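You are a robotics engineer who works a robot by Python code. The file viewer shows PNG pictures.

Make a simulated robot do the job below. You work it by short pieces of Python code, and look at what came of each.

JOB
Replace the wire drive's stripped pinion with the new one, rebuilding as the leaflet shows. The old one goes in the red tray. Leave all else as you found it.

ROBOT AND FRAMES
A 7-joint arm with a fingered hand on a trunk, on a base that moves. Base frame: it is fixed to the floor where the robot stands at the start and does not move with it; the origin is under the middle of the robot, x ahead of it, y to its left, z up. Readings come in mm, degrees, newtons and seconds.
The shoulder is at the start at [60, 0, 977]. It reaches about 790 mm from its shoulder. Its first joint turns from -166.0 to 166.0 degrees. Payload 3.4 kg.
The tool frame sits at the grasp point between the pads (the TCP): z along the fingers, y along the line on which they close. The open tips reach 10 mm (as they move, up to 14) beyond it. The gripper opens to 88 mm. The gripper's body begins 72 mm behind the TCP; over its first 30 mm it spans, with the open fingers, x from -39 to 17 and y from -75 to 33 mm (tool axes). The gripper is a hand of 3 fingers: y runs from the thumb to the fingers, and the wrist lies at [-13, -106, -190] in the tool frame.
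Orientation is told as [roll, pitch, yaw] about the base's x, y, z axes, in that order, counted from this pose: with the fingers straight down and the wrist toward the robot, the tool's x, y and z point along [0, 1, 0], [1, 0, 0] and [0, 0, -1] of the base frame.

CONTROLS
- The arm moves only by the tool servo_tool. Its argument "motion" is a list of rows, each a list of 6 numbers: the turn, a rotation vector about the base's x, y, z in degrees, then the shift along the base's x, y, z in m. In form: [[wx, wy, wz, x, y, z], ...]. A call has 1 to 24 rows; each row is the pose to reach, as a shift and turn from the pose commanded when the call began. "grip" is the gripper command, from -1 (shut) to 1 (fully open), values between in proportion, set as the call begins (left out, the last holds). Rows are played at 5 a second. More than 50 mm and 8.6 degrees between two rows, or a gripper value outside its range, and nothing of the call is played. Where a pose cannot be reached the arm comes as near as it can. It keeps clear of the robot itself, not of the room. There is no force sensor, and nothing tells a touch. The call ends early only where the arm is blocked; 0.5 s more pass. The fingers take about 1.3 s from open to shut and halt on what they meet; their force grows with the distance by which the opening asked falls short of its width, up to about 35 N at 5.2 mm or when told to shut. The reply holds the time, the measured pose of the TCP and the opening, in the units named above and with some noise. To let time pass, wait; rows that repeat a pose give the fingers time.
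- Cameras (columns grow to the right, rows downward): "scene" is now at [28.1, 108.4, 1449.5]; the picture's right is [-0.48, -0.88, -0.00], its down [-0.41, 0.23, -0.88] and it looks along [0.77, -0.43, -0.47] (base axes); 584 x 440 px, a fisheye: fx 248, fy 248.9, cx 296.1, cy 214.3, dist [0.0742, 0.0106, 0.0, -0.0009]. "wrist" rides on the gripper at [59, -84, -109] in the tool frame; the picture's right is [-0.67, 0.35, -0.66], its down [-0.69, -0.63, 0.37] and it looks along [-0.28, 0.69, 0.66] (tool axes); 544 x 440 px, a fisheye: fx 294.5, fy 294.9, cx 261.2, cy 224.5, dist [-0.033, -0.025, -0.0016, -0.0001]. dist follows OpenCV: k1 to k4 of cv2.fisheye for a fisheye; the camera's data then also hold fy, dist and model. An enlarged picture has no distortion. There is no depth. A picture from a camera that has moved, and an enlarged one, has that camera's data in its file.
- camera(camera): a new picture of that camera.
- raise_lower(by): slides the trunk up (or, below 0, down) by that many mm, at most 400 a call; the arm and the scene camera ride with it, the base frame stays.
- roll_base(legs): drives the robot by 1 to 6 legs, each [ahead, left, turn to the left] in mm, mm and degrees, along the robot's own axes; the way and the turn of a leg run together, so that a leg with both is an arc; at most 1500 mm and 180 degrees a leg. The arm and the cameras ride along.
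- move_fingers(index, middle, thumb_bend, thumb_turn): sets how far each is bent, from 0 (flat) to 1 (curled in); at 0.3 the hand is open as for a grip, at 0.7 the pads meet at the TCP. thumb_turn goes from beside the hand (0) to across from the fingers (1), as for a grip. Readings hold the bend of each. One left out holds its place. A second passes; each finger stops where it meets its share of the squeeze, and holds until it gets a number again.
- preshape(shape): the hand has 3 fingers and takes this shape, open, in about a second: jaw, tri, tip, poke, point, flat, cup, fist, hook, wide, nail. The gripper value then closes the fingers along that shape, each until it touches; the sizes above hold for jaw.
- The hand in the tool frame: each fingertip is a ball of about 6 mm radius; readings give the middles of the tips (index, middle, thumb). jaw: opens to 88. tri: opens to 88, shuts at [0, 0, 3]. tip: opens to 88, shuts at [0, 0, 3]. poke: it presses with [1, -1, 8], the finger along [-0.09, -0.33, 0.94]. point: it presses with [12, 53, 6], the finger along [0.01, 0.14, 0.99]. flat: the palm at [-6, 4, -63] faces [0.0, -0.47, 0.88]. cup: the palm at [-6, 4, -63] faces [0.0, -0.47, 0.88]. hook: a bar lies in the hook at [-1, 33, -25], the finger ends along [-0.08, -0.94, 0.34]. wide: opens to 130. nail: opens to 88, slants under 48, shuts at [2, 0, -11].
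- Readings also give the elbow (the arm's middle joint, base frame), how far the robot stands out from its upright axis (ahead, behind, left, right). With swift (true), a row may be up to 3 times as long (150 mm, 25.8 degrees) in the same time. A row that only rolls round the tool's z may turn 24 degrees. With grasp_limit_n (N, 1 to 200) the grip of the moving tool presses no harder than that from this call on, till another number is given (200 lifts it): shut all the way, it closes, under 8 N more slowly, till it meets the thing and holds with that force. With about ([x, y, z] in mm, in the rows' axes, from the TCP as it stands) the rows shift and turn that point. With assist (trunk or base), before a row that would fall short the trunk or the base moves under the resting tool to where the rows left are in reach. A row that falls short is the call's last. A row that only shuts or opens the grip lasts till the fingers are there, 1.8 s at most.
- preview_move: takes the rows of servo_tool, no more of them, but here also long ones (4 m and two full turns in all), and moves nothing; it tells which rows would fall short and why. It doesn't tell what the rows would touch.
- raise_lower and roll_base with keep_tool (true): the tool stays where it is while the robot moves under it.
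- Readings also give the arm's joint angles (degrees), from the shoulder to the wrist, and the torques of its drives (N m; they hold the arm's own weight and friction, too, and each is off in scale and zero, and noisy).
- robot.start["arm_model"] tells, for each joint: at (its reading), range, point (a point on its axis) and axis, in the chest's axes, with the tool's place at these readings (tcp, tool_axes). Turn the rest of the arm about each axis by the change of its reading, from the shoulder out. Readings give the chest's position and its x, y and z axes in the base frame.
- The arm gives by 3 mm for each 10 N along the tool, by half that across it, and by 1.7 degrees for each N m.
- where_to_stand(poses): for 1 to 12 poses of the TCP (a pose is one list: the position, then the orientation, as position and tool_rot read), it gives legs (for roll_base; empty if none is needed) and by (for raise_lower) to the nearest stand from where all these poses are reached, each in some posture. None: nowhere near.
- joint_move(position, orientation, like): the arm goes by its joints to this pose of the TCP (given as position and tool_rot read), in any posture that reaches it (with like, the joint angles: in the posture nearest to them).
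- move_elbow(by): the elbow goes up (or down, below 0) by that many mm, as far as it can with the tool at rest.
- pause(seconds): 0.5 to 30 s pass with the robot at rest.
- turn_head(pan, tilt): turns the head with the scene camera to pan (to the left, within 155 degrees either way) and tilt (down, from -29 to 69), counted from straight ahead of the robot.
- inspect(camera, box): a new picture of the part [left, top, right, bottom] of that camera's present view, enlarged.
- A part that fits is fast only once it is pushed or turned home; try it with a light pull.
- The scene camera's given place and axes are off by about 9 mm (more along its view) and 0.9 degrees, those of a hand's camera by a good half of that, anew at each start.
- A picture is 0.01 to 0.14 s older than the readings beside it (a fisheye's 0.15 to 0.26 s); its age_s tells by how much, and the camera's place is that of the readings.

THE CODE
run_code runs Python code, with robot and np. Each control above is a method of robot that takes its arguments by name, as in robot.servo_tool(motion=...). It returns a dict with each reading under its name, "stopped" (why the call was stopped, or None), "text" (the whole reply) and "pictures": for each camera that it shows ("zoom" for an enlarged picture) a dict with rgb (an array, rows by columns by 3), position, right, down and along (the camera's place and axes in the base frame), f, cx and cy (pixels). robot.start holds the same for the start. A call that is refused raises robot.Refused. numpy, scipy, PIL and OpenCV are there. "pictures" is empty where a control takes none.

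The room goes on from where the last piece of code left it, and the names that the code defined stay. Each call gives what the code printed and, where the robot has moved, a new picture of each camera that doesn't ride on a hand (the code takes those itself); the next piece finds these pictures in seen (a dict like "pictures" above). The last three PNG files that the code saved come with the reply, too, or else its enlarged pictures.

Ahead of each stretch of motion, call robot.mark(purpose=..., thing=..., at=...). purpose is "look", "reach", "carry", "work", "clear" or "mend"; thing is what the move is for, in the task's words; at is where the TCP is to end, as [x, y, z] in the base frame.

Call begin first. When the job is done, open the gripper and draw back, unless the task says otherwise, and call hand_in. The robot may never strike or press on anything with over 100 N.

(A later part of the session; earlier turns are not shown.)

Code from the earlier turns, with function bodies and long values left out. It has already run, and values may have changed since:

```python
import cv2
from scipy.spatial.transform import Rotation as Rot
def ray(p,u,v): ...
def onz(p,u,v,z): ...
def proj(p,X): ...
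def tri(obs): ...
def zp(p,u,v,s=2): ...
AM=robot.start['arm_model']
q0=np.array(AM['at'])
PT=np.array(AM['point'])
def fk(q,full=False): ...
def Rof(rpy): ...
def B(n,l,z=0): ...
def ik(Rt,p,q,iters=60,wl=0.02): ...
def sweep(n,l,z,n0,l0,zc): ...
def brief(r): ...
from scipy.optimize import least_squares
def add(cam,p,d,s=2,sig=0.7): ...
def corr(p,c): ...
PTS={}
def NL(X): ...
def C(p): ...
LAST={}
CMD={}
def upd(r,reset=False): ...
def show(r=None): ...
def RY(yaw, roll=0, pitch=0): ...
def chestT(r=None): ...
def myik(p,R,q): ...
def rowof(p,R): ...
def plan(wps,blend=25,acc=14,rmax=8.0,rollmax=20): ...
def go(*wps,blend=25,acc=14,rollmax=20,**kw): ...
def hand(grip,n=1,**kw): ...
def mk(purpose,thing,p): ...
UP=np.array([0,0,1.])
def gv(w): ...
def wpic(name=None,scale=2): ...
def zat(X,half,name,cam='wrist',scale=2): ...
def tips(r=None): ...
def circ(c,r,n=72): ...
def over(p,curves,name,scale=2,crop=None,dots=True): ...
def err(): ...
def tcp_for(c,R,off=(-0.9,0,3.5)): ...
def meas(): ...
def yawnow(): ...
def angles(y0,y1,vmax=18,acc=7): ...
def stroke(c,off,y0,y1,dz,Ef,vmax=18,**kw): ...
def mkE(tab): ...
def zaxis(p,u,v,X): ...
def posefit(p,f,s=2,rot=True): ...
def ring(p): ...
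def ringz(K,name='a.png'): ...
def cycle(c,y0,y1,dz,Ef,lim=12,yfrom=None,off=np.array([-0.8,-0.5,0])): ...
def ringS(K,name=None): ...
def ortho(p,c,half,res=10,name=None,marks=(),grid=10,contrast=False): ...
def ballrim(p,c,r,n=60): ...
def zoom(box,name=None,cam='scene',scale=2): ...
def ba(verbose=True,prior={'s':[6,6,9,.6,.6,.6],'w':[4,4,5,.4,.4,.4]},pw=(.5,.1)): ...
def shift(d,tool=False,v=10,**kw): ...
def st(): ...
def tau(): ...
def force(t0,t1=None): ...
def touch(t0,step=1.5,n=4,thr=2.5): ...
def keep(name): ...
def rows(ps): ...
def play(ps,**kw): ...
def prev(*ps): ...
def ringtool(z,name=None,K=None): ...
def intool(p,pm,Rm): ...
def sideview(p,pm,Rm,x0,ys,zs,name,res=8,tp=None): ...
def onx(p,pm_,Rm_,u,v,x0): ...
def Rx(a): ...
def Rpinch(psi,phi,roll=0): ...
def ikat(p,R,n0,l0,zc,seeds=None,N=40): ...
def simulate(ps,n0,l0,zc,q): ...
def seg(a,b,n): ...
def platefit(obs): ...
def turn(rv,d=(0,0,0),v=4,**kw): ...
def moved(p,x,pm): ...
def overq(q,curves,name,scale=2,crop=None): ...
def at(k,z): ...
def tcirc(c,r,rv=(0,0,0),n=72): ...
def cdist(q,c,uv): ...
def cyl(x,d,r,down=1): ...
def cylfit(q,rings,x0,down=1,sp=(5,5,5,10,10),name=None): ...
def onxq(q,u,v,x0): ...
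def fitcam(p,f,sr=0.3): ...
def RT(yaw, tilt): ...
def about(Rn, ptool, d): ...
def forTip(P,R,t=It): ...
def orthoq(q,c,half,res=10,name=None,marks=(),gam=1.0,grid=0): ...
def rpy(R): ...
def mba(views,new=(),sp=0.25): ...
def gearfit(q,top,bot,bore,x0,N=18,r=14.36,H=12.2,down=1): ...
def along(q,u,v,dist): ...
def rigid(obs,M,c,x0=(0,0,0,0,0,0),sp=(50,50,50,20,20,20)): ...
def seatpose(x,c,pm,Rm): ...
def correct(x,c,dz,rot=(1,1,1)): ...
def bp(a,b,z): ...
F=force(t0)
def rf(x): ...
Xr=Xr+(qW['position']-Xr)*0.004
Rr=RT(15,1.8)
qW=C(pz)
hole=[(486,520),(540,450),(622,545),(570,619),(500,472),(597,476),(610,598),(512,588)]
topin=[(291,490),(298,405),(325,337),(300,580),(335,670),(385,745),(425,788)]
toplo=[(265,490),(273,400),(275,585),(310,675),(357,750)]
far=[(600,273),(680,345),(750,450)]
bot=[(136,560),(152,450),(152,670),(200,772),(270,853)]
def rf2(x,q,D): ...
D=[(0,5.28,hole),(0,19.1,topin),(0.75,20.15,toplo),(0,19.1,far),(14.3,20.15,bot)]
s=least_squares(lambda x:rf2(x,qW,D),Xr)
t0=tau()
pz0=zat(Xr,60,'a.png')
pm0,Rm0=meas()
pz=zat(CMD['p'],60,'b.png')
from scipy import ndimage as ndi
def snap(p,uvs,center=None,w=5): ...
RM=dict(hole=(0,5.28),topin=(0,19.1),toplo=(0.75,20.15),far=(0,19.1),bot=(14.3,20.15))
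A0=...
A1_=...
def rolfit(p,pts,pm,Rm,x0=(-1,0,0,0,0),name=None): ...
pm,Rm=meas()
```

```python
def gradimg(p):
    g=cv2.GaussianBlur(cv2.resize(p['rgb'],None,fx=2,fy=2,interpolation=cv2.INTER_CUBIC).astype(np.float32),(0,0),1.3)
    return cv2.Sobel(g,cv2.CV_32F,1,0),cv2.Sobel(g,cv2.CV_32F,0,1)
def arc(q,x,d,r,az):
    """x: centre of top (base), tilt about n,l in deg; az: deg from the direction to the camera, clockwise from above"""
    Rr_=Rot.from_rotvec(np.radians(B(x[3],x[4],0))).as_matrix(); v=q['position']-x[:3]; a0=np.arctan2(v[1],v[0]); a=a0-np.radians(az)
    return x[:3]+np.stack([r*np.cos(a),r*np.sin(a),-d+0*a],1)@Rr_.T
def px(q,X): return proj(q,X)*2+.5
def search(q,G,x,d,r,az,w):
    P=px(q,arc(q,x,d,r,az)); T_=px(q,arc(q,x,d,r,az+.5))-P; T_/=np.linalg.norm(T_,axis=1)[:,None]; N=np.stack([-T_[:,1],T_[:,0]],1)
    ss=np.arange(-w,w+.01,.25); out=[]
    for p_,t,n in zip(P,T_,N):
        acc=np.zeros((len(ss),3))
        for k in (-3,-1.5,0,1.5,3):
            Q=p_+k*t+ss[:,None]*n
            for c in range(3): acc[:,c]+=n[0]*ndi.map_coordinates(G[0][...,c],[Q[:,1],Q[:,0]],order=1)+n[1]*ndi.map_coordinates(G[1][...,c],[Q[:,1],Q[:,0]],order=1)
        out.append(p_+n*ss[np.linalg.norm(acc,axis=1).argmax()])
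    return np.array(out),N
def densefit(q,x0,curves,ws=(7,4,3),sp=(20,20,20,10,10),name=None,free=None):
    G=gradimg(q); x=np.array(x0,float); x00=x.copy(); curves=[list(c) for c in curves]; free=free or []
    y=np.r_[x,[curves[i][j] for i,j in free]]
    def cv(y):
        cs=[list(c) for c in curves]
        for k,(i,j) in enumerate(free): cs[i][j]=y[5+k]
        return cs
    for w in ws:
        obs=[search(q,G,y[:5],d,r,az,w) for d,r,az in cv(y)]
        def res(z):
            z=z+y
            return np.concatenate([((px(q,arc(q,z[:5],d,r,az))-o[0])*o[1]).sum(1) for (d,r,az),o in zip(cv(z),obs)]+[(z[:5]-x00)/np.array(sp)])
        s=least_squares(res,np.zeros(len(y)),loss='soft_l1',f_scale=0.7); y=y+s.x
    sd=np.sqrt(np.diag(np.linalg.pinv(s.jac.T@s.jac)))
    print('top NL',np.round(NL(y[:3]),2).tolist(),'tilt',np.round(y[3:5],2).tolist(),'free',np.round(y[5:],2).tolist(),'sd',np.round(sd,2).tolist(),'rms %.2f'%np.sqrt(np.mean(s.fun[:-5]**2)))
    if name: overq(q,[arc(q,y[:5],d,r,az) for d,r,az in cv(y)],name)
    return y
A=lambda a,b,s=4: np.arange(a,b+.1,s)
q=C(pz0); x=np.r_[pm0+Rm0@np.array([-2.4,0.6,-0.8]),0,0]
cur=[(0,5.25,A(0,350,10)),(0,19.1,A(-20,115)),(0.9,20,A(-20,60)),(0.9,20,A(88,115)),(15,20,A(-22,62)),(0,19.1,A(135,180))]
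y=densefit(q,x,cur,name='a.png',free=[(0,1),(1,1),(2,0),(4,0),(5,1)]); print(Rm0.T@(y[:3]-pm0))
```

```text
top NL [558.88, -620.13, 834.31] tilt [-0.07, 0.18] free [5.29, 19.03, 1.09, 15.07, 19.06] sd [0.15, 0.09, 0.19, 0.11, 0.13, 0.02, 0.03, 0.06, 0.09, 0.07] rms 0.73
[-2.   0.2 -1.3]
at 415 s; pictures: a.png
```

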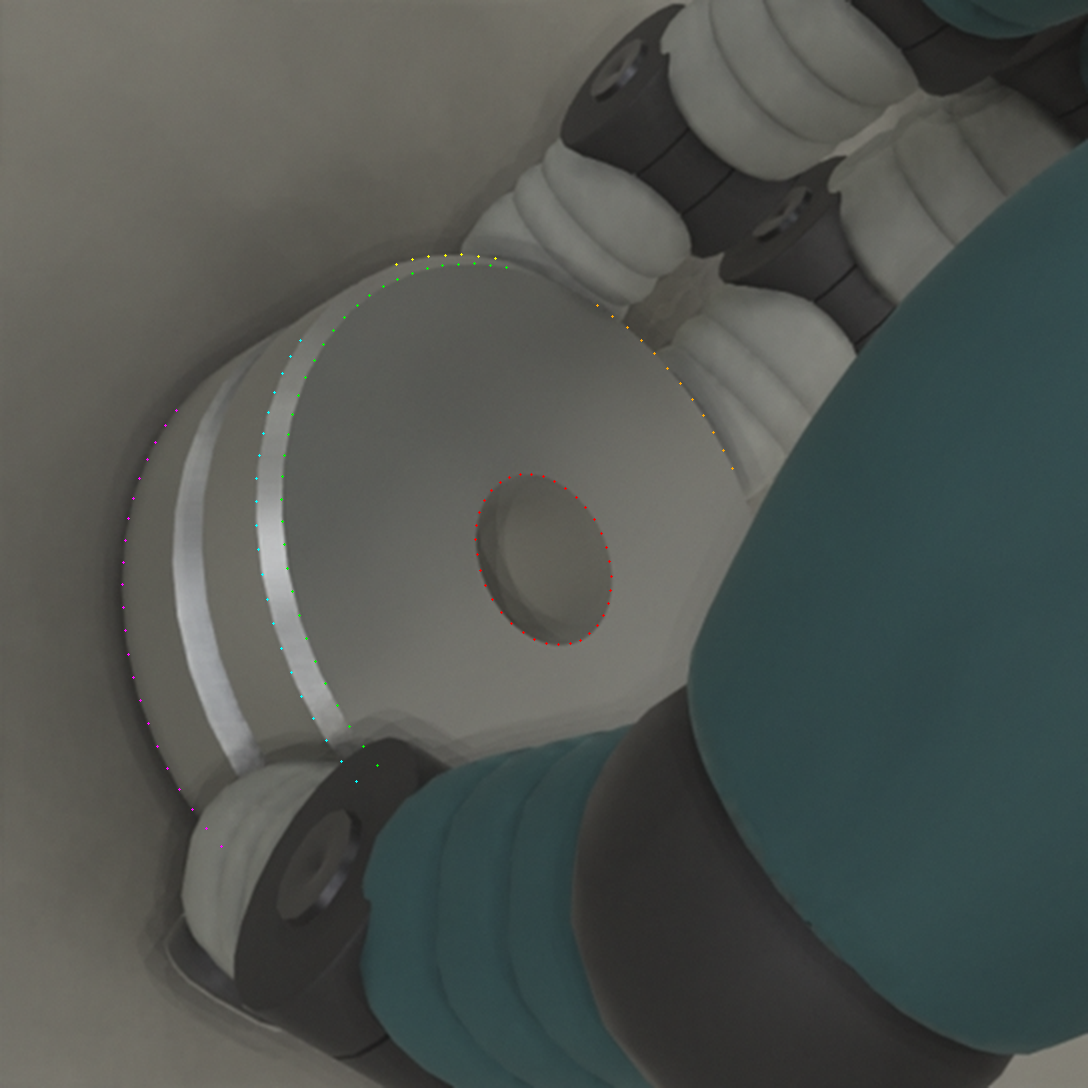

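```python
CUR=[(0,5.3,A(0,350,10)),(0,19.02,A(-12,115)),(1.03,20,A(-12,60)),(1.03,20,A(88,115)),(15.03,20,A(-12,62)),(0,19.04,A(135,180))]
q=C(pz); y=densefit(q,np.r_[pm+Rm@np.array([-2,-0.8,-2.3]),0,0],CUR,ws=(8,5,3))
def rtool(p,y):
    # top centre and axis in the picture's own (raw) tool frame
    return y
pt=Rm.T@(y[:3]-pm); print(pt)
ptR=np.array([-2.0,0.0,-1.4])
tgt=at('capR',922.6+16+12)-Rr@ptR
W=[(CMD['p']+UP*60+B(0,10,0),Rr,35),(B(535,-470,985),Rr,45),(B(520,-330,990),Rr,40),(tgt+UP*15,Rr,20),(tgt,Rr,10)]
ps=plan(W,blend=40); print(len(ps)); prev(*ps[:24])
print([NL(p).round(0).tolist() for p,_ in ps])
```

```text
top NL [558.7, -618.91, 856.87] tilt [1.01, 0.18] free [] sd [0.06, 0.03, 0.08, 0.1, 0.07] rms 0.41
[-2.2 -1.3 -3. ]
15
every row is in reach
[[559.0, -616.0, 867.0], [559.0, -612.0, 891.0], [558.0, -597.0, 917.0], [552.0, -564.0, 937.0], [545.0, -526.0, 957.0], [538.0, -488.0, 975.0], [533.0, -451.0, 984.0], [529.0, -414.0, 987.0], [525.0, -376.0, 988.0], [522.0, -343.0, 989.0], [520.0, -324.0, 984.0], [519.0, -307.0, 975.0], [519.0, -293.0, 966.0], [519.0, -290.0, 957.0], [519.0, -290.0, 949.0]]
at 415 s; pictures: scene
```

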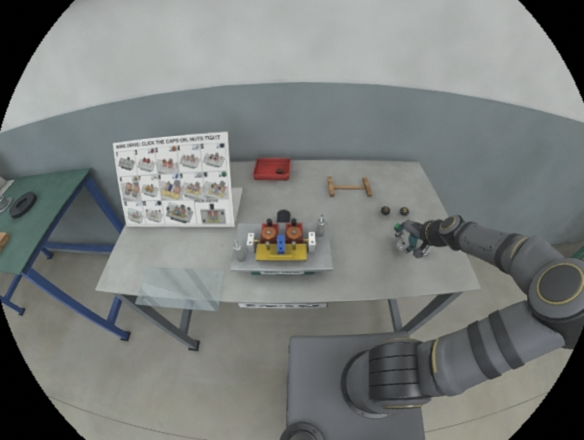

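```python
for p_,a,b in [(pz0,pm0,Rm0),(pz,pm,Rm)]:
    print(b.T@(np.array(p_['position'])-a),b.T@np.array(p_['along']),p_['f'])
y0=densefit(C(pz0),np.r_[pm0+Rm0@np.array([-2,0,-1.3]),0,0],CUR)
print(np.linalg.norm(y0[:3]-C(pz0)['position']),np.linalg.norm(y[:3]-C(pz)['position']))
y=densefit(q,y,CUR,name='a.png')
```

```text
[  58.2  -83.8 -108.4] [-0.3  0.7  0.7] 1253.4
[  58.   -84.9 -110.5] [-0.3  0.7  0.7] 1248.0
top NL [558.79, -620.11, 834.39] tilt [-0.05, 0.13] free [] sd [0.06, 0.03, 0.08, 0.1, 0.07] rms 0.50
152.6898972322346 152.81250495544256
top NL [558.7, -618.91, 856.88] tilt [1.02, 0.16] free [] sd [0.06, 0.03, 0.08, 0.1, 0.07] rms 0.42
at 415 s; pictures: a.png
```

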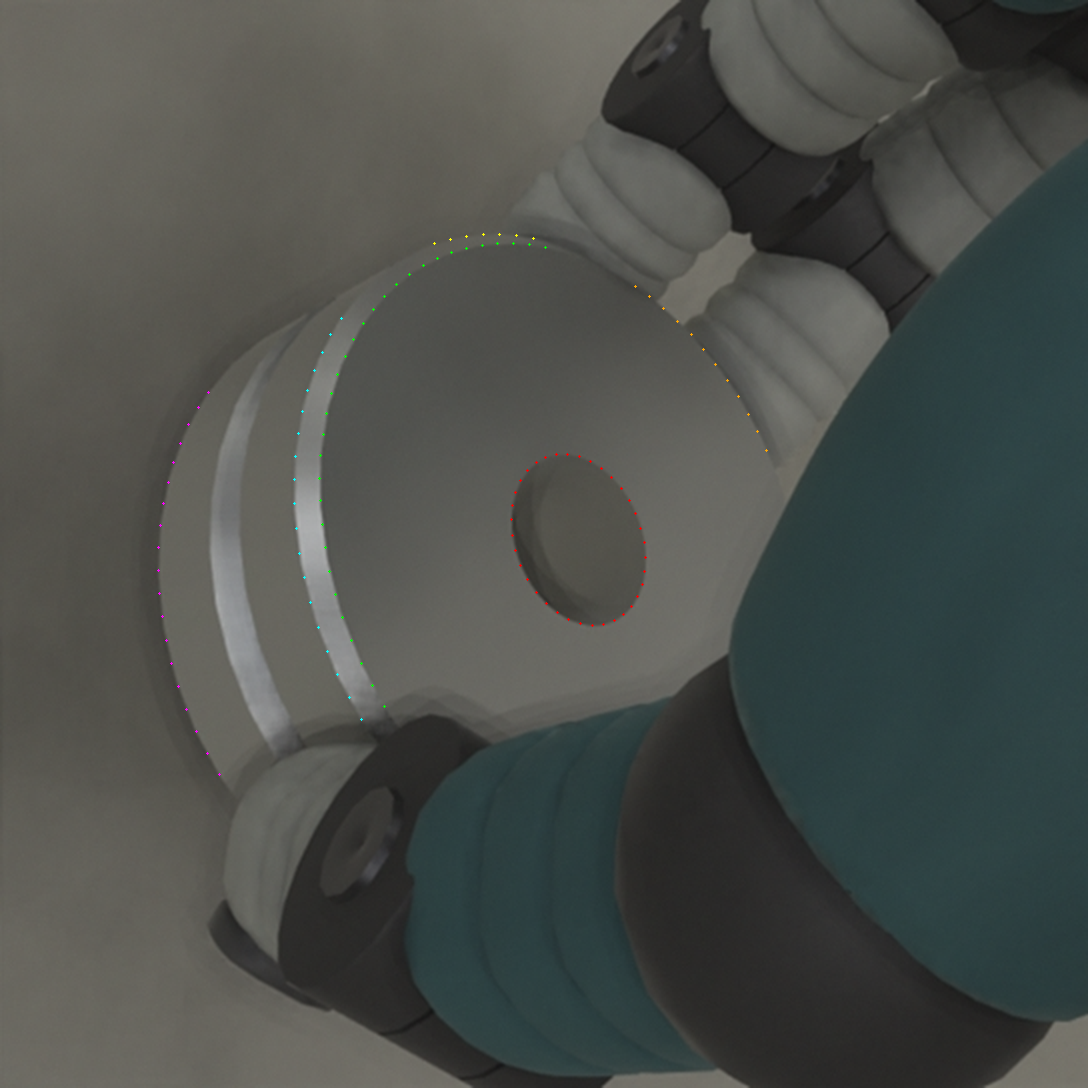

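```python
play(ps); st()
pz=zat(CMD['p']-UP*10,105,'b.png')
pz2=zat(CMD['p'],60,'c.png')
pS=zat(at('capR',925),38,'a.png',cam='scene')
```

```text
t 419.2 stop None NL [518.66, -290.86, 949.3] rot [0.1, -1.9, -3.3] err [-0.24, -0.85, 0.1] w 34.1 q [-15.3, -11.0, 15.2, 134.2, -20.3, 19.9, 32.6] chest z 1017.1
   tips [[4.6, 21.1, 3.2], [-8.2, 21.9, 3.8], [0.6, -25.3, 2.6]] tau [0.41, -3.58, -0.19, -5.5, -0.05, -0.53, 0.09]
at 419 s; pictures: scene, b.png, c.png, a.png
```

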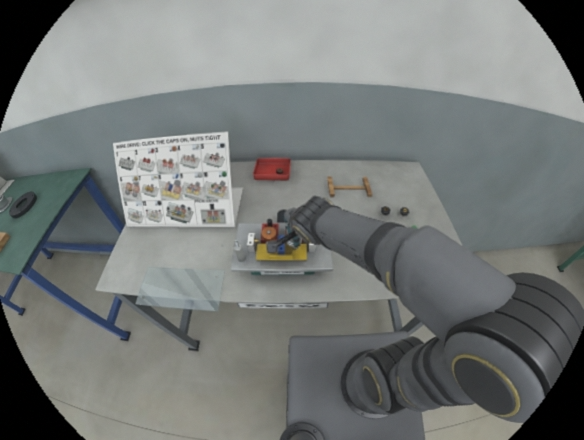

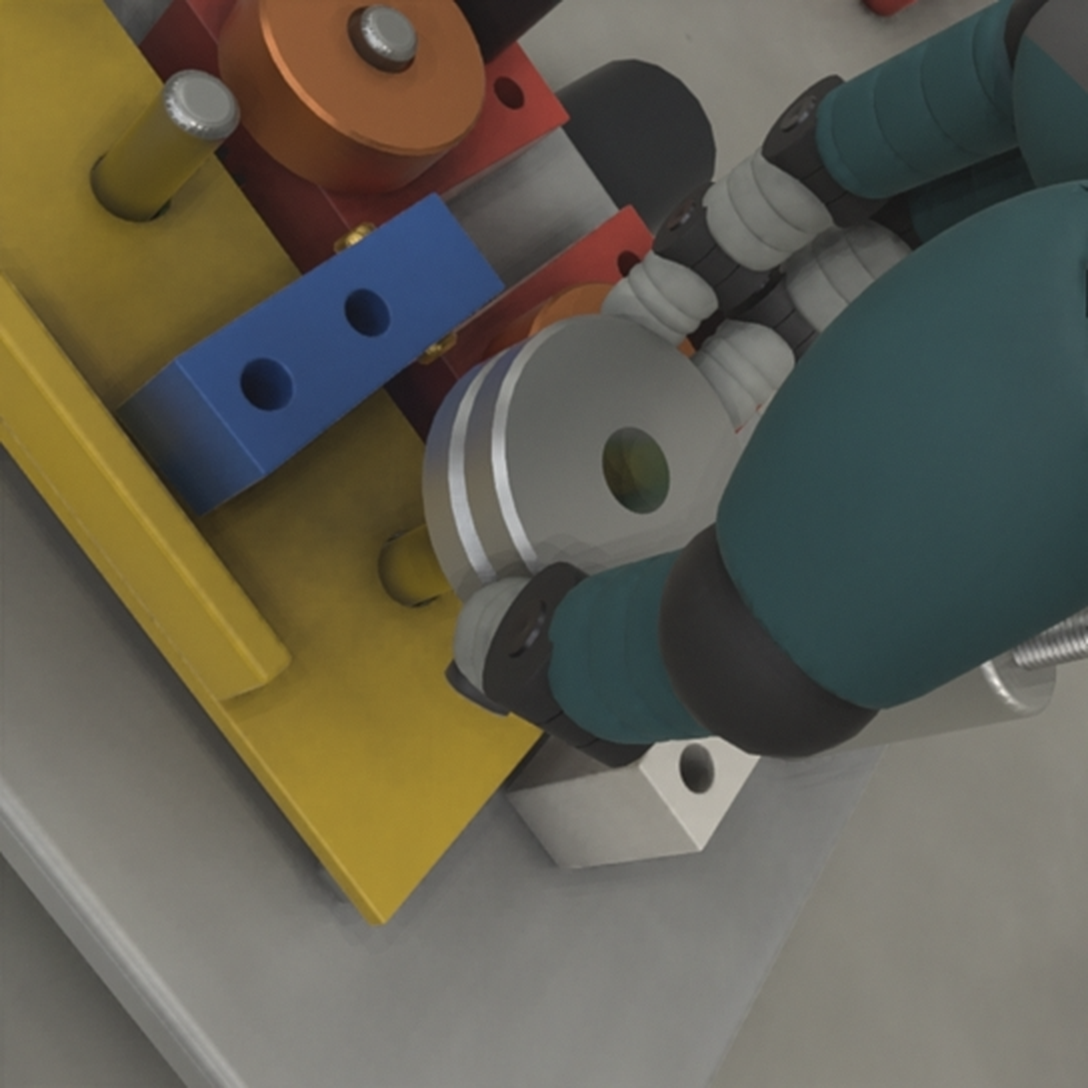

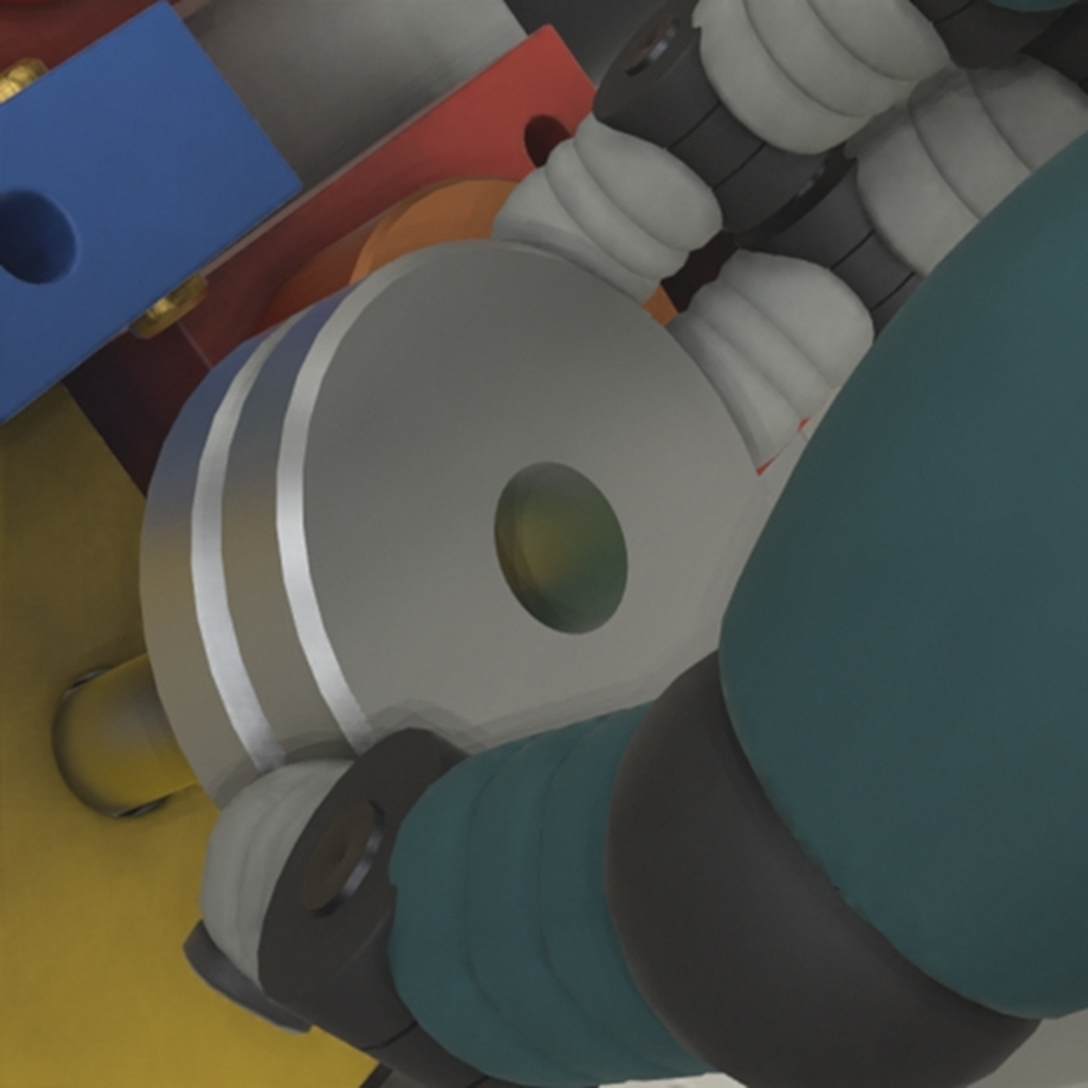

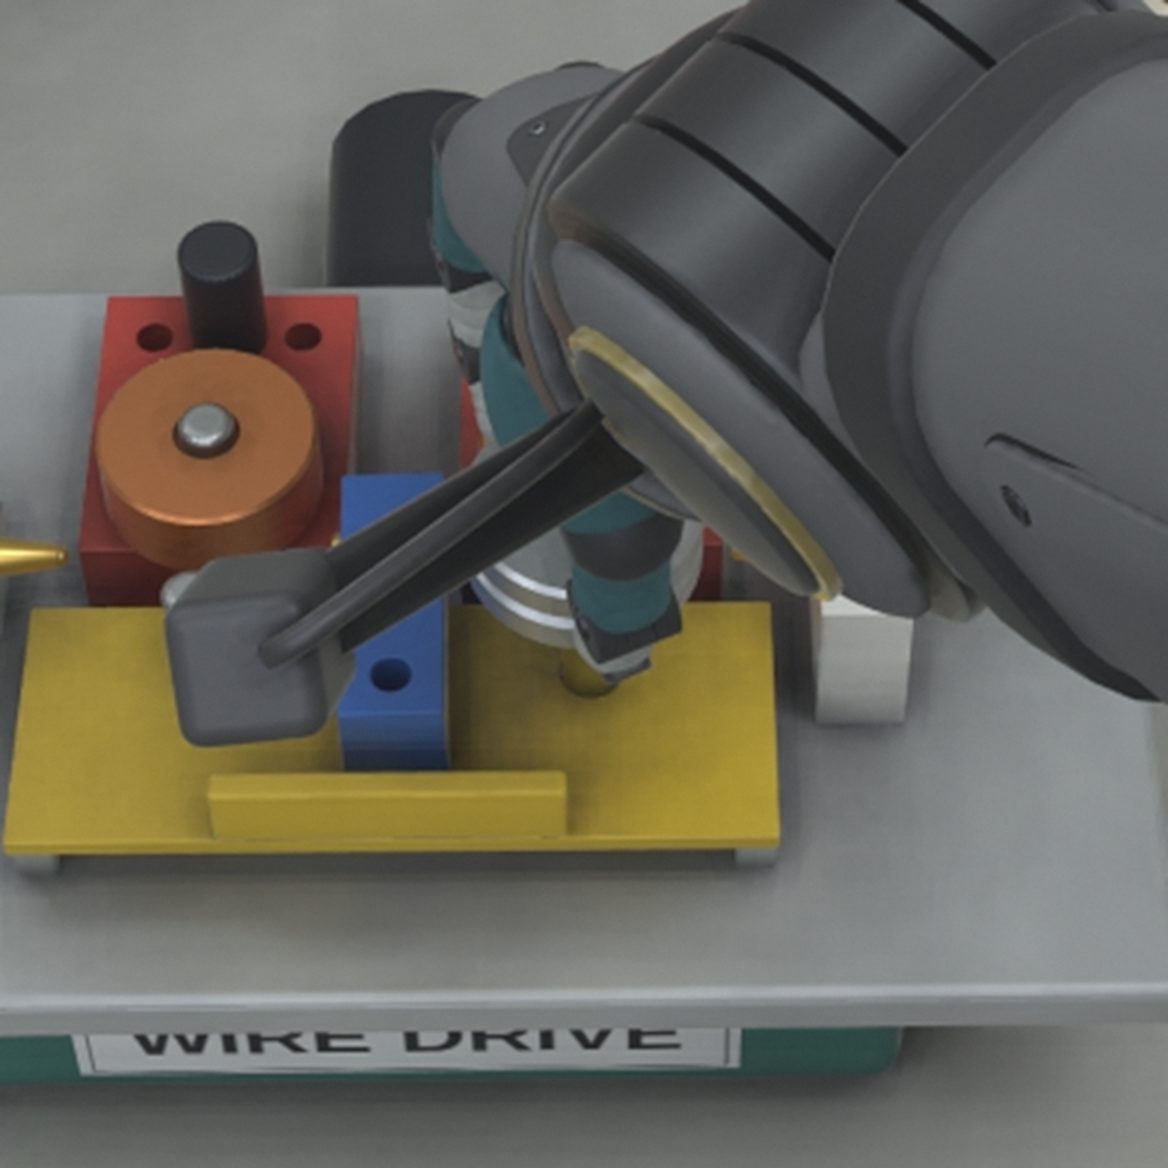

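```python
print({k:NL(v).round(1).tolist() for k,v in PTS.items()})
f={'shL':(202,99),'pL':(388,32),'wR1':(697,768),'yFR':(385,918),'b1':(266,384),'b2':(367,312),'rLR':(509,93),'lipTBR':(290,657)}
q,s=fitcam(pz,f); print(s.x.round(2),s.fun.round(1))
y=densefit(q,np.r_[at('capR',950.6),0,0],CUR,ws=(9,5,3),name='b.png')
print(NL(at('capR',0)))
```

```text
{'b1': [504.8, -258.1, 917.0], 'b2': [523.9, -257.9, 917.0], 'bBL': [547.1, -249.2, 917.0], 'bBR': [547.2, -266.5, 916.8], 'cBL': [599.4, -128.7, 938.7], 'cFL': [475.9, -130.6, 938.7], 'cFR': [478.8, -386.3, 938.6], 'capL': [518.7, -224.0, 928.6], 'capR': [519.4, -291.9, 928.8], 'k1': [498.0, -149.9, 961.1], 'k2': [580.9, -365.5, 960.9], 'lipL': [486.2, -228.4, 909.9], 'lipR': [486.6, -288.7, 910.3], 'pFL': [465.4, -124.8, 877.4], 'pFR': [468.3, -392.7, 877.5], 'pL': [559.6, -223.4, 916.2], 'pR': [560.4, -291.6, 916.4], 'pin': [949.8, -334.6, 829.9], 'r1': [793.7, -417.0, 832.0], 'r2': [791.9, -432.3, 833.6], 'r3': [795.8, -558.1, 831.5], 'r4': [795.9, -573.9, 832.0], 'r5': [892.4, -417.0, 832.0], 'r6': [892.5, -571.9, 833.1], 'rLL': [595.5, -208.9, 896.7], 'rRL': [596.1, -277.1, 897.0], 'wL1': [526.5, -175.6, 913.0], 'wL2': [550.6, -175.3, 912.8], 'wR1': [528.3, -340.0, 913.0], 'wR2': [552.4, -339.7, 912.9], 'wRf': [520.8, -347.8, 912.8], 'yFL': [484.6, -191.9, 896.8], 'yFR': [486.4, -323.8, 896.4], 'rRR': [596.5, -305.2, 897.0], 'rBR': [606.9, -315.0, 896.2], 'tI3': [578.7, -397.8, 995.4], 'tM3': [564.7, -392.9, 995.8], 'cBR': [603.2, -385.1, 939.3], 'sp': [769.5, -235.2, 818.5], 'tI6': [606.9, -345.6, 959.5], 'tM6': [612.8, -357.8, 959.8], 'k2up': [580.8, -365.4, 964.6], 's1': [498.1, -150.0, 958.8], 's2': [580.9, -365.5, 958.8], 'shR': [519.4, -291.9, 922.6], 'shL': [518.7, -224.0, 922.6], 'lipTBL': [489.4, -227.9, 911.5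], 'lipTBR': [489.8, -287.5, 911.6], 'bFL': [497.1, -249.6, 916.8], 'bFR': [497.3, -267.3, 916.8], 'yBL': [533.2, -191.3, 896.8], 'yBR': [534.8, -323.4, 896.6], 'yp1': [505.7, -257.5, 906.2], 'yp2': [524.4, -257.3, 906.5], 'pp': [518.7, -257.9, 890.1], 'bore': [519.2, -258.0, 890.3], 'railLBL': [525.4, -192.0, 893.5], 'railLBR': [525.4, -198.1, 893.7], 'railRBR': [527.6, -323.6, 892.4], 'railRFR': [491.4, -324.0, 892.0], 'redLFL': [547.4, -199.7, 894.5], 'redLFLb': [546.0, -199.7, 879.0], 'redLFR': [548.6, -248.0, 894.0], 'redLFRb': [546.0, -247.5, 879.7], 'redRFL': [546.2, -267.7, 897.2], 'redRFLb': [546.7, -268.0, 879.0], 'wRFL': [520.6, -332.6, 912.6], 'railLFL': [489.6, -192.6, 893.0]}
[ 0.6 -1.3 -0.3 -0.1 -0.1 -0.3] [ 1.3  0.3  1.3  0.2  0.9 -0.6 -0.5  0.3 -2.6 -0.5 -1.1  0.6  0.9 -0.3 -0.4 -0.4 -1.1  0.2 -0.4 -0.1]
top NL [518.02, -291.85, 949.9] tilt [2.22, -0.32] free [] sd [0.12, 0.07, 0.16, 0.22, 0.16] rms 0.92
[ 519.4 -291.9    0. ]
at 419 s; pictures: b.png
```

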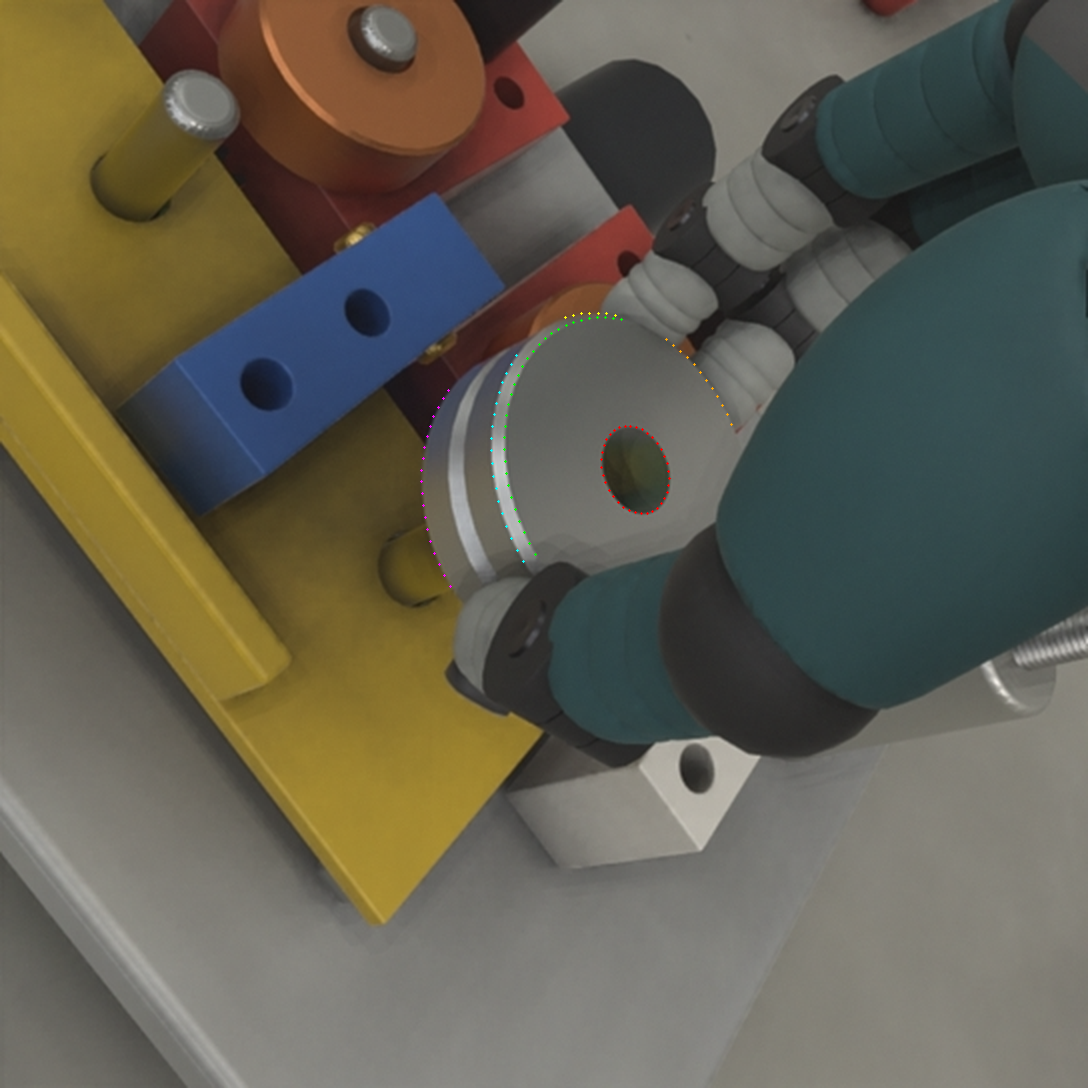

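```python
q2=C(pz2); y2=densefit(q2,np.r_[y[:3]-q['position']+q2['position'],2,0],CUR,ws=(9,5,3),name='c.png')
print(np.linalg.norm(y2[:3]-q2['position']),np.linalg.norm(y[:3]-q['position']))
print(NL(q['position']+Rot.from_rotvec(np.radians(s.x[3:])).as_matrix()@(y2[:3]-q2['position'])))
overq(q,[circ(at('capR',896.8),5),circ(at('capL',896.8),5),circ(at('capL',921.5),5),circ(at('capR',905),5)],'b.png',crop=(0,0,600,700))
```

```text
top NL [517.23, -290.92, 950.21] tilt [1.95, -0.09] free [] sd [0.06, 0.03, 0.08, 0.1, 0.07] rms 0.46
152.64934786616854 152.70518816514945
[ 518.  -291.9  950. ]
at 419 s; pictures: c.png, b.png
```

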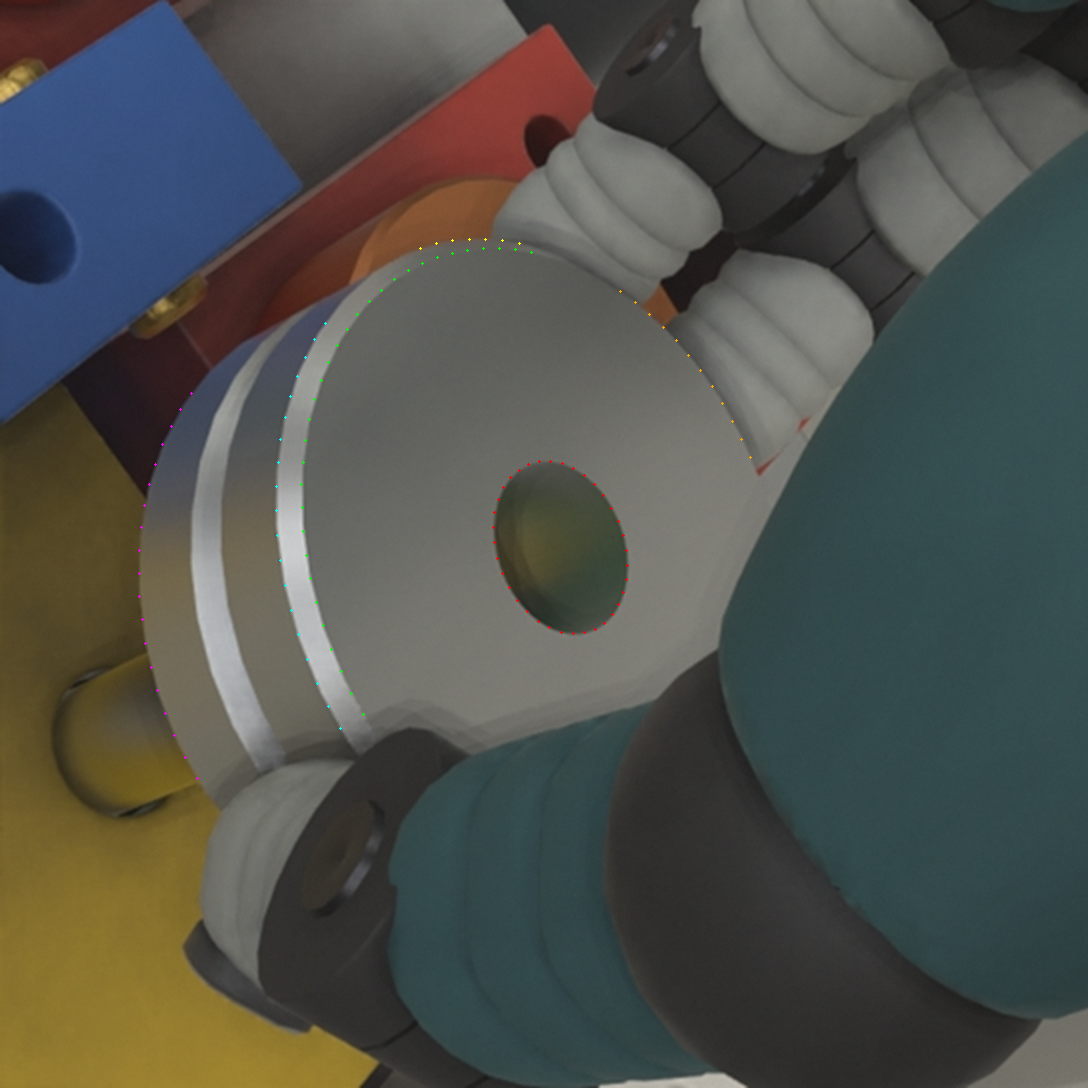

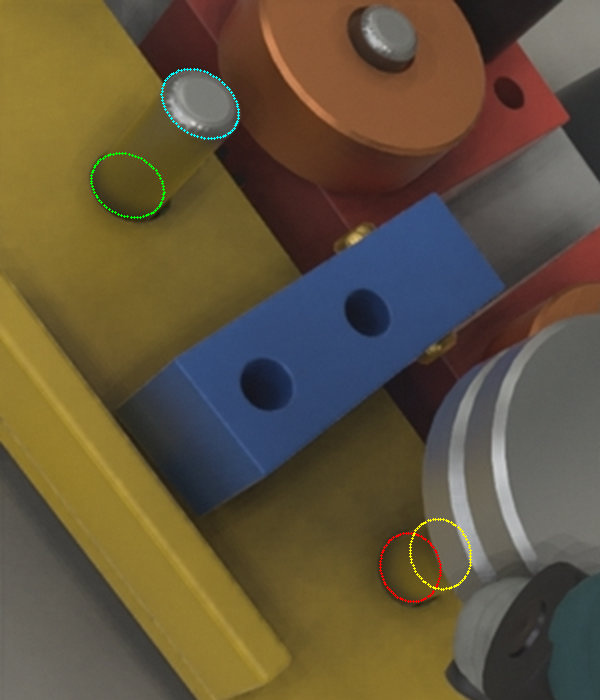

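```python
def fixpose(y,target,g=1.0):
    Rc=Rot.from_rotvec(-g*np.radians(B(y[3],y[4],0))).as_matrix()
    ptop=CMD['p']+CMD['R']@PT      # the held part's top centre, in commanded terms
    return ptop+(target-y[:3])+Rc@(CMD['p']-ptop),Rc@CMD['R']
PT=np.array([-1.3,0,-1.8])
y[3:5]=(2.05,-0.15)
p_,R_=fixpose(y,at('capR',941))
go((p_,R_,5)); st()
pz=zat(CMD['p']-UP*10,105,'b.png')
```

```text
t 420.3 stop None NL [519.89, -289.5, 941.6] rot [-2.0, -1.3, -3.1] err [-0.35, 0.67, 1.34] w 34.1 q [-12.9, -9.1, 18.7, 133.7, -26.4, 20.2, 38.2] chest z 1017.1
   tips [[4.6, 21.1, 3.2], [-8.2, 21.9, 3.8], [0.6, -25.3, 2.6]] tau [0.46, -3.63, -0.09, -5.33, -0.13, -0.52, 0.1]
at 420 s; pictures: scene, b.png
```

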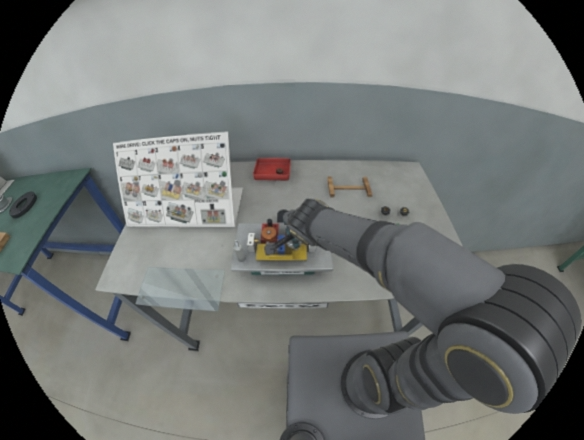

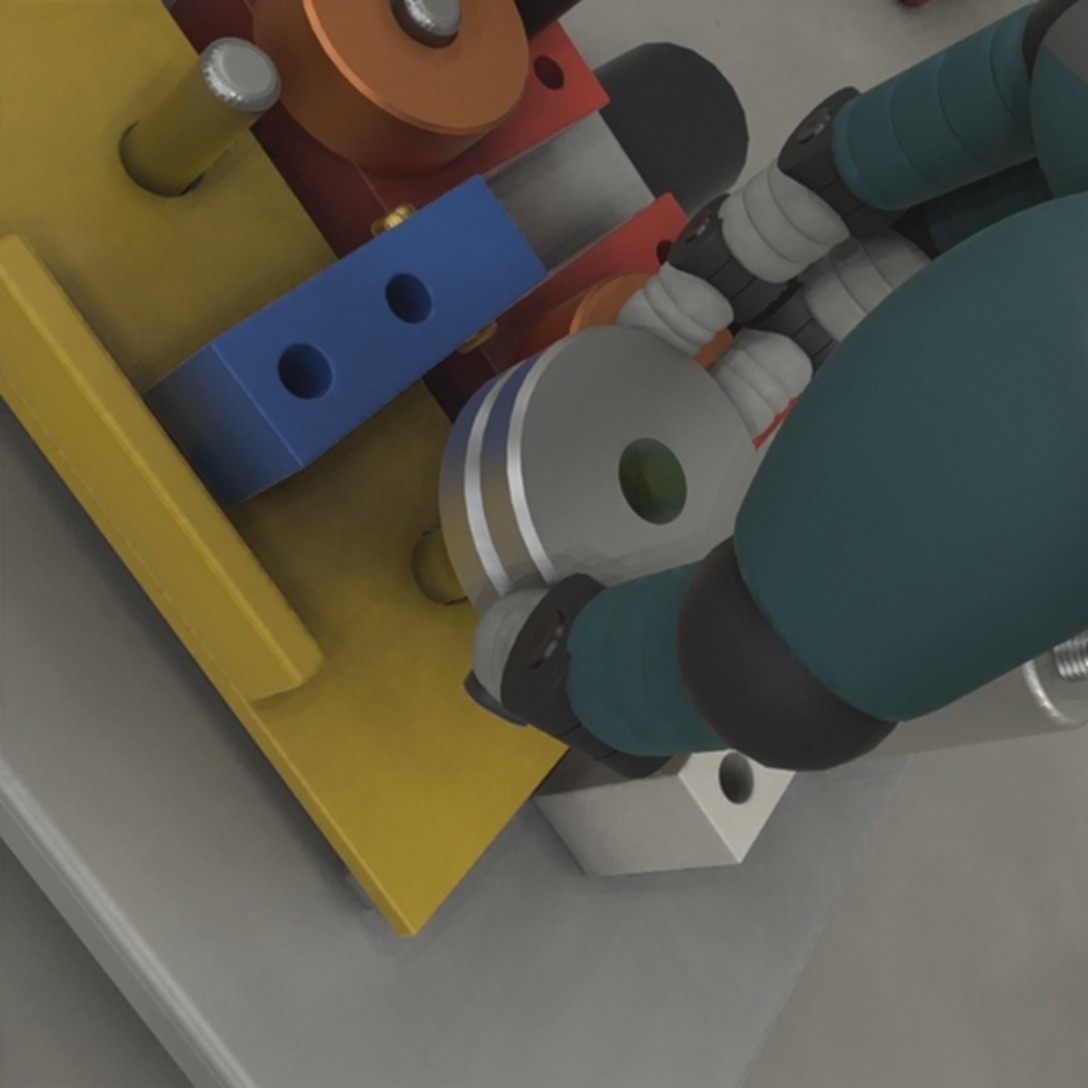

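```python
def up2(p): return cv2.resize(p['rgb'],None,fx=2,fy=2,interpolation=cv2.INTER_CUBIC)
def track(qr,fr,p,half=30,srch=28,thr=0.75):
    q=C(p); I=cv2.GaussianBlur(up2(p),(0,0),1); Ir=cv2.GaussianBlur(up2(qr),(0,0),1); out={}
    for k,uv in fr.items():
        if k not in PTS: continue
        X=onz(*zp(qr,*uv),PTS[k][2]); S=X+np.array([[4,4,0],[4,-4,0],[-4,-4,0],[-4,4,0]])
        c=px(q,X[None])[0]; H=cv2.getPerspectiveTransform((px(qr,S)).astype(np.float32),(px(q,S)-c+half).astype(np.float32))
        T_=cv2.warpPerspective(Ir,H,(2*half+1,2*half+1),borderMode=cv2.BORDER_REPLICATE)
        u0,v0=int(round(c[0]))-half-srch,int(round(c[1]))-half-srch
        a,b=max(u0,0),max(v0,0); Wd=I[b:max(v0+2*(half+srch)+1,0),a:max(u0+2*(half+srch)+1,0)]
        if Wd.shape[0]<2*half+5 or Wd.shape[1]<2*half+5: continue
        r=cv2.matchTemplate(Wd,T_,cv2.TM_CCOEFF_NORMED); j,i=np.unravel_index(r.argmax(),r.shape)
        if r[j,i]<thr or not(0<i<r.shape[1]-1 and 0<j<r.shape[0]-1): continue
        di=.5*(r[j,i-1]-r[j,i+1])/(r[j,i-1]-2*r[j,i]+r[j,i+1]); dj=.5*(r[j-1,i]-r[j+1,i])/(r[j-1,i]-2*r[j,i]+r[j+1,i])
        out[k]=(a+i+di+half,b+j+dj+half)
    return out
qref,fref=q,dict(f)
# pin the reference features to where this fitted picture sees them
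fref.update({'bBL':(436,195),'bBR':(505,286),'wRf':(701,850)})
f=track(qref,fref,pz); print({k:np.round(v,1).tolist() for k,v in f.items()})
q,s=fitcam(pz,f); print(s.x.round(2),s.fun.round(1))
y=densefit(q,np.r_[at('capR',941.5),0,0],CUR,ws=(9,5,3))
print(NL(y[:3]-at('capR',0)))
```

```text
{'shL': [242.3, 68.6], 'wR1': [736.2, 779.6], 'yFR': [415.0, 928.8], 'b1': [304.2, 370.8], 'b2': [408.3, 297.5], 'lipTBR': [324.5, 657.8], 'bBL': [479.0, 176.0], 'bBR': [546.1, 271.0], 'wRf': [739.7, 861.9]}
[ 1.1  0.4 -0.8 -0.2  0.1 -0.3] [ 1.2 -0.7  0.9 -1.6 -1.   0.5 -2.8 -1.  -1.1  0.   0.7 -0.3  1.   0.5  0.7  3.6  0.9 -0.5 -0.8  0.3 -1.2  0.4  0.1 -0.3]
top NL [520.1, -291.73, 941.02] tilt [-0.97, -0.19] free [] sd [0.12, 0.07, 0.16, 0.21, 0.16] rms 0.95
[  0.7   0.2 941. ]
at 420 s; pictures: none, as the robot has not moved
```

```python
def refcam(qr,fr,p,sr=0.3):
    f=track(qr,fr,p); names=list(f); X=np.array([onz(*zp(qr,*fr[k]),PTS[k][2]) for k in names]); uv=np.array([f[k] for k in names]); c=X.mean(0)
    s_=least_squares(lambda x:np.r_[(px(moved(p,x,c),X)-uv).ravel(),x[3:]/sr,x[:3]/3],np.zeros(6),loss='soft_l1')
    print('cam',s_.x.round(2).tolist(),names,'rms %.2f'%np.sqrt(np.mean(s_.fun[:-6]**2))); return moved(p,s_.x,c),s_
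def heldfit(p,p2,CURV,x0):
    q,s=refcam(qref,fref,p); y=densefit(q,x0,CURV,ws=(9,5,3))
    q2=C(p2); y2=densefit(q2,np.r_[y[:3]-q['position']+q2['position'],y[3:5]],CURV,ws=(9,5,3))
    X=q['position']+Rot.from_rotvec(np.radians(s.x[3:])).as_matrix()@(y2[:3]-q2['position'])
    t=y2[3:5]+NL(s.x[3:])[:2]; print('zoom ->',NL(X).round(2).tolist(),t.round(2).tolist())
    return np.r_[(X+y[:3])/2,0.75*t+0.25*y[3:5]]
pz2=zat(CMD['p'],60,'c.png')
y=heldfit(pz,pz2,CUR,np.r_[at('capR',941.5),0,0]); print(NL(y[:3]-at('capR',0)),y[3:])
```

```text
cam [0.89, 0.55, -0.41, -0.09, -0.04, -0.34] ['shL', 'wR1', 'yFR', 'b1', 'b2', 'lipTBR', 'bBL', 'bBR', 'wRf'] rms 1.01
top NL [519.87, -291.72, 941.32] tilt [-0.77, -0.28] free [] sd [0.12, 0.07, 0.16, 0.21, 0.16] rms 0.95
top NL [519.24, -292.64, 941.81] tilt [-0.93, -0.18] free [] sd [0.06, 0.04, 0.08, 0.1, 0.08] rms 0.54
zoom -> [519.82, -291.8, 941.41] [-1.0, -0.25]
[  0.5   0.2 941.4] [-0.9 -0.3]
at 420 s; pictures: c.png
```

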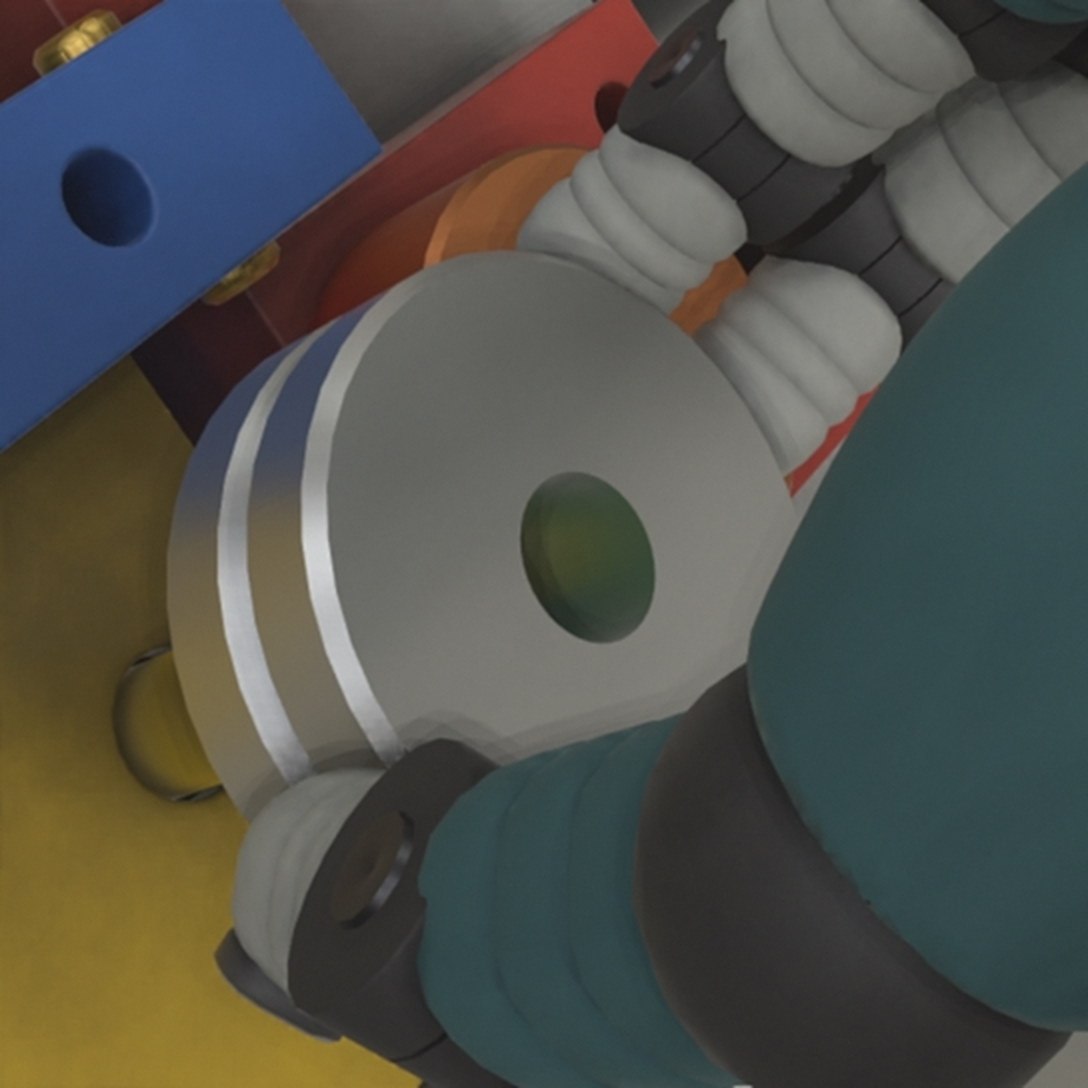

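```python
t0=tau()
p_,R_=fixpose(y,at('capR',935)+B(0,0,0),g=0.6)
go((p_,R_,3)); F=force(t0); print(F,NL(LAST['position']),NL(err()))
if F[2]<4:
    shift((0,0,-7.5),v=3); F=force(t0); print(F,NL(LAST['position']),NL(err()))
pz=zat(CMD['p']-UP*10,105,'b.png'); pz2=zat(CMD['p'],60,'c.png')
y=heldfit(pz,pz2,CUR,np.r_[at('capR',928),0,0]); print(NL(y[:3]-at('capR',0)),y[3:])
```

```text
Traceback (most recent call last):
  File "code192", line 3, in <module>
    go((p_,R_,3)); F=force(t0); print(F,NL(LAST['position']),NL(err()))
                     ~~~~~^^^^
  File "code40", line 5, in force
    R,t,pts,axs=fk(np.array(LAST['joint angles']),True); J=np.cross(axs,(t-pts)/1000)
                ~~^^^^^^^^^^^^^^^^^^^^^^^^^^^^^^^^^^^^^
  File "code7", line 13, in fk
    pts.append(R@PT[i]+t); axs.append(R@AX[i])
               ~^~~~~~
ValueError: matmul: Input operand 1 does not have enough dimensions (has 0, gufunc core with signature (n?,k),(k,m?)->(n?,m?) requires 1)
at 422 s; pictures: scene
```

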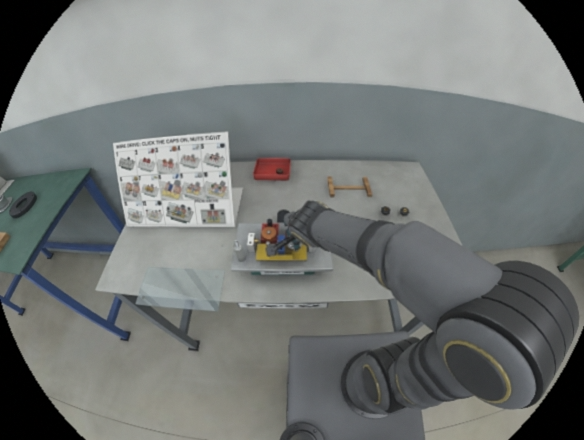

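```python
PTOP=PT.copy(); PT=np.array(AM['point'])
def fixpose(y,target,g=1.0):
    Rc=Rot.from_rotvec(-g*np.radians(B(y[3],y[4],0))).as_matrix()
    ptop=CMD['p']+CMD['R']@PTOP
    return ptop+(target-y[:3])+Rc@(CMD['p']-ptop),Rc@CMD['R']
print(q0,fk(q0)[1],AM['tcp'])
F=force(t0); print(F,NL(LAST['position']),NL(err()))
if F[2]<4:
    shift((0,0,-7.5),v=3); F=force(t0); print(F,NL(LAST['position']),NL(err()))
pz=zat(CMD['p']-UP*10,105,'b.png'); pz2=zat(CMD['p'],60,'c.png')
y=heldfit(pz,pz2,CUR,np.r_[at('capR',928),0,0]); print(NL(y[:3]-at('capR',0)),y[3:])
```

```text
[  78.     7.7  -39.9   91.3   37.6  100.5 -117.4] [  12.3 -328.2   60. ] [12.3, -328.2, 60.0]
[ 0.3  0.3 -0.1] [ 520.  -290.   934.2] [0.2 0.3 0.3]
[0.4 0.7 0.1] [ 520.4 -290.9  927.4] [ 0.6 -0.6  1. ]
cam [1.31, -1.1, -0.24, -0.05, -0.1, -0.48] ['yFR', 'b1', 'b2', 'lipTBR', 'bBL', 'bBR', 'wRf'] rms 0.69
top NL [519.71, -292.44, 927.23] tilt [0.22, -0.08] free [] sd [0.12, 0.07, 0.17, 0.21, 0.16] rms 1.00
top NL [518.27, -291.9, 927.4] tilt [0.01, 0.13] free [] sd [0.06, 0.04, 0.08, 0.1, 0.08] rms 0.61
zoom -> [519.77, -292.54, 927.17] [-0.01, 0.01]
[  0.4  -0.5 927.2] [ 0. -0.]
at 423 s; pictures: scene, b.png, c.png
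```

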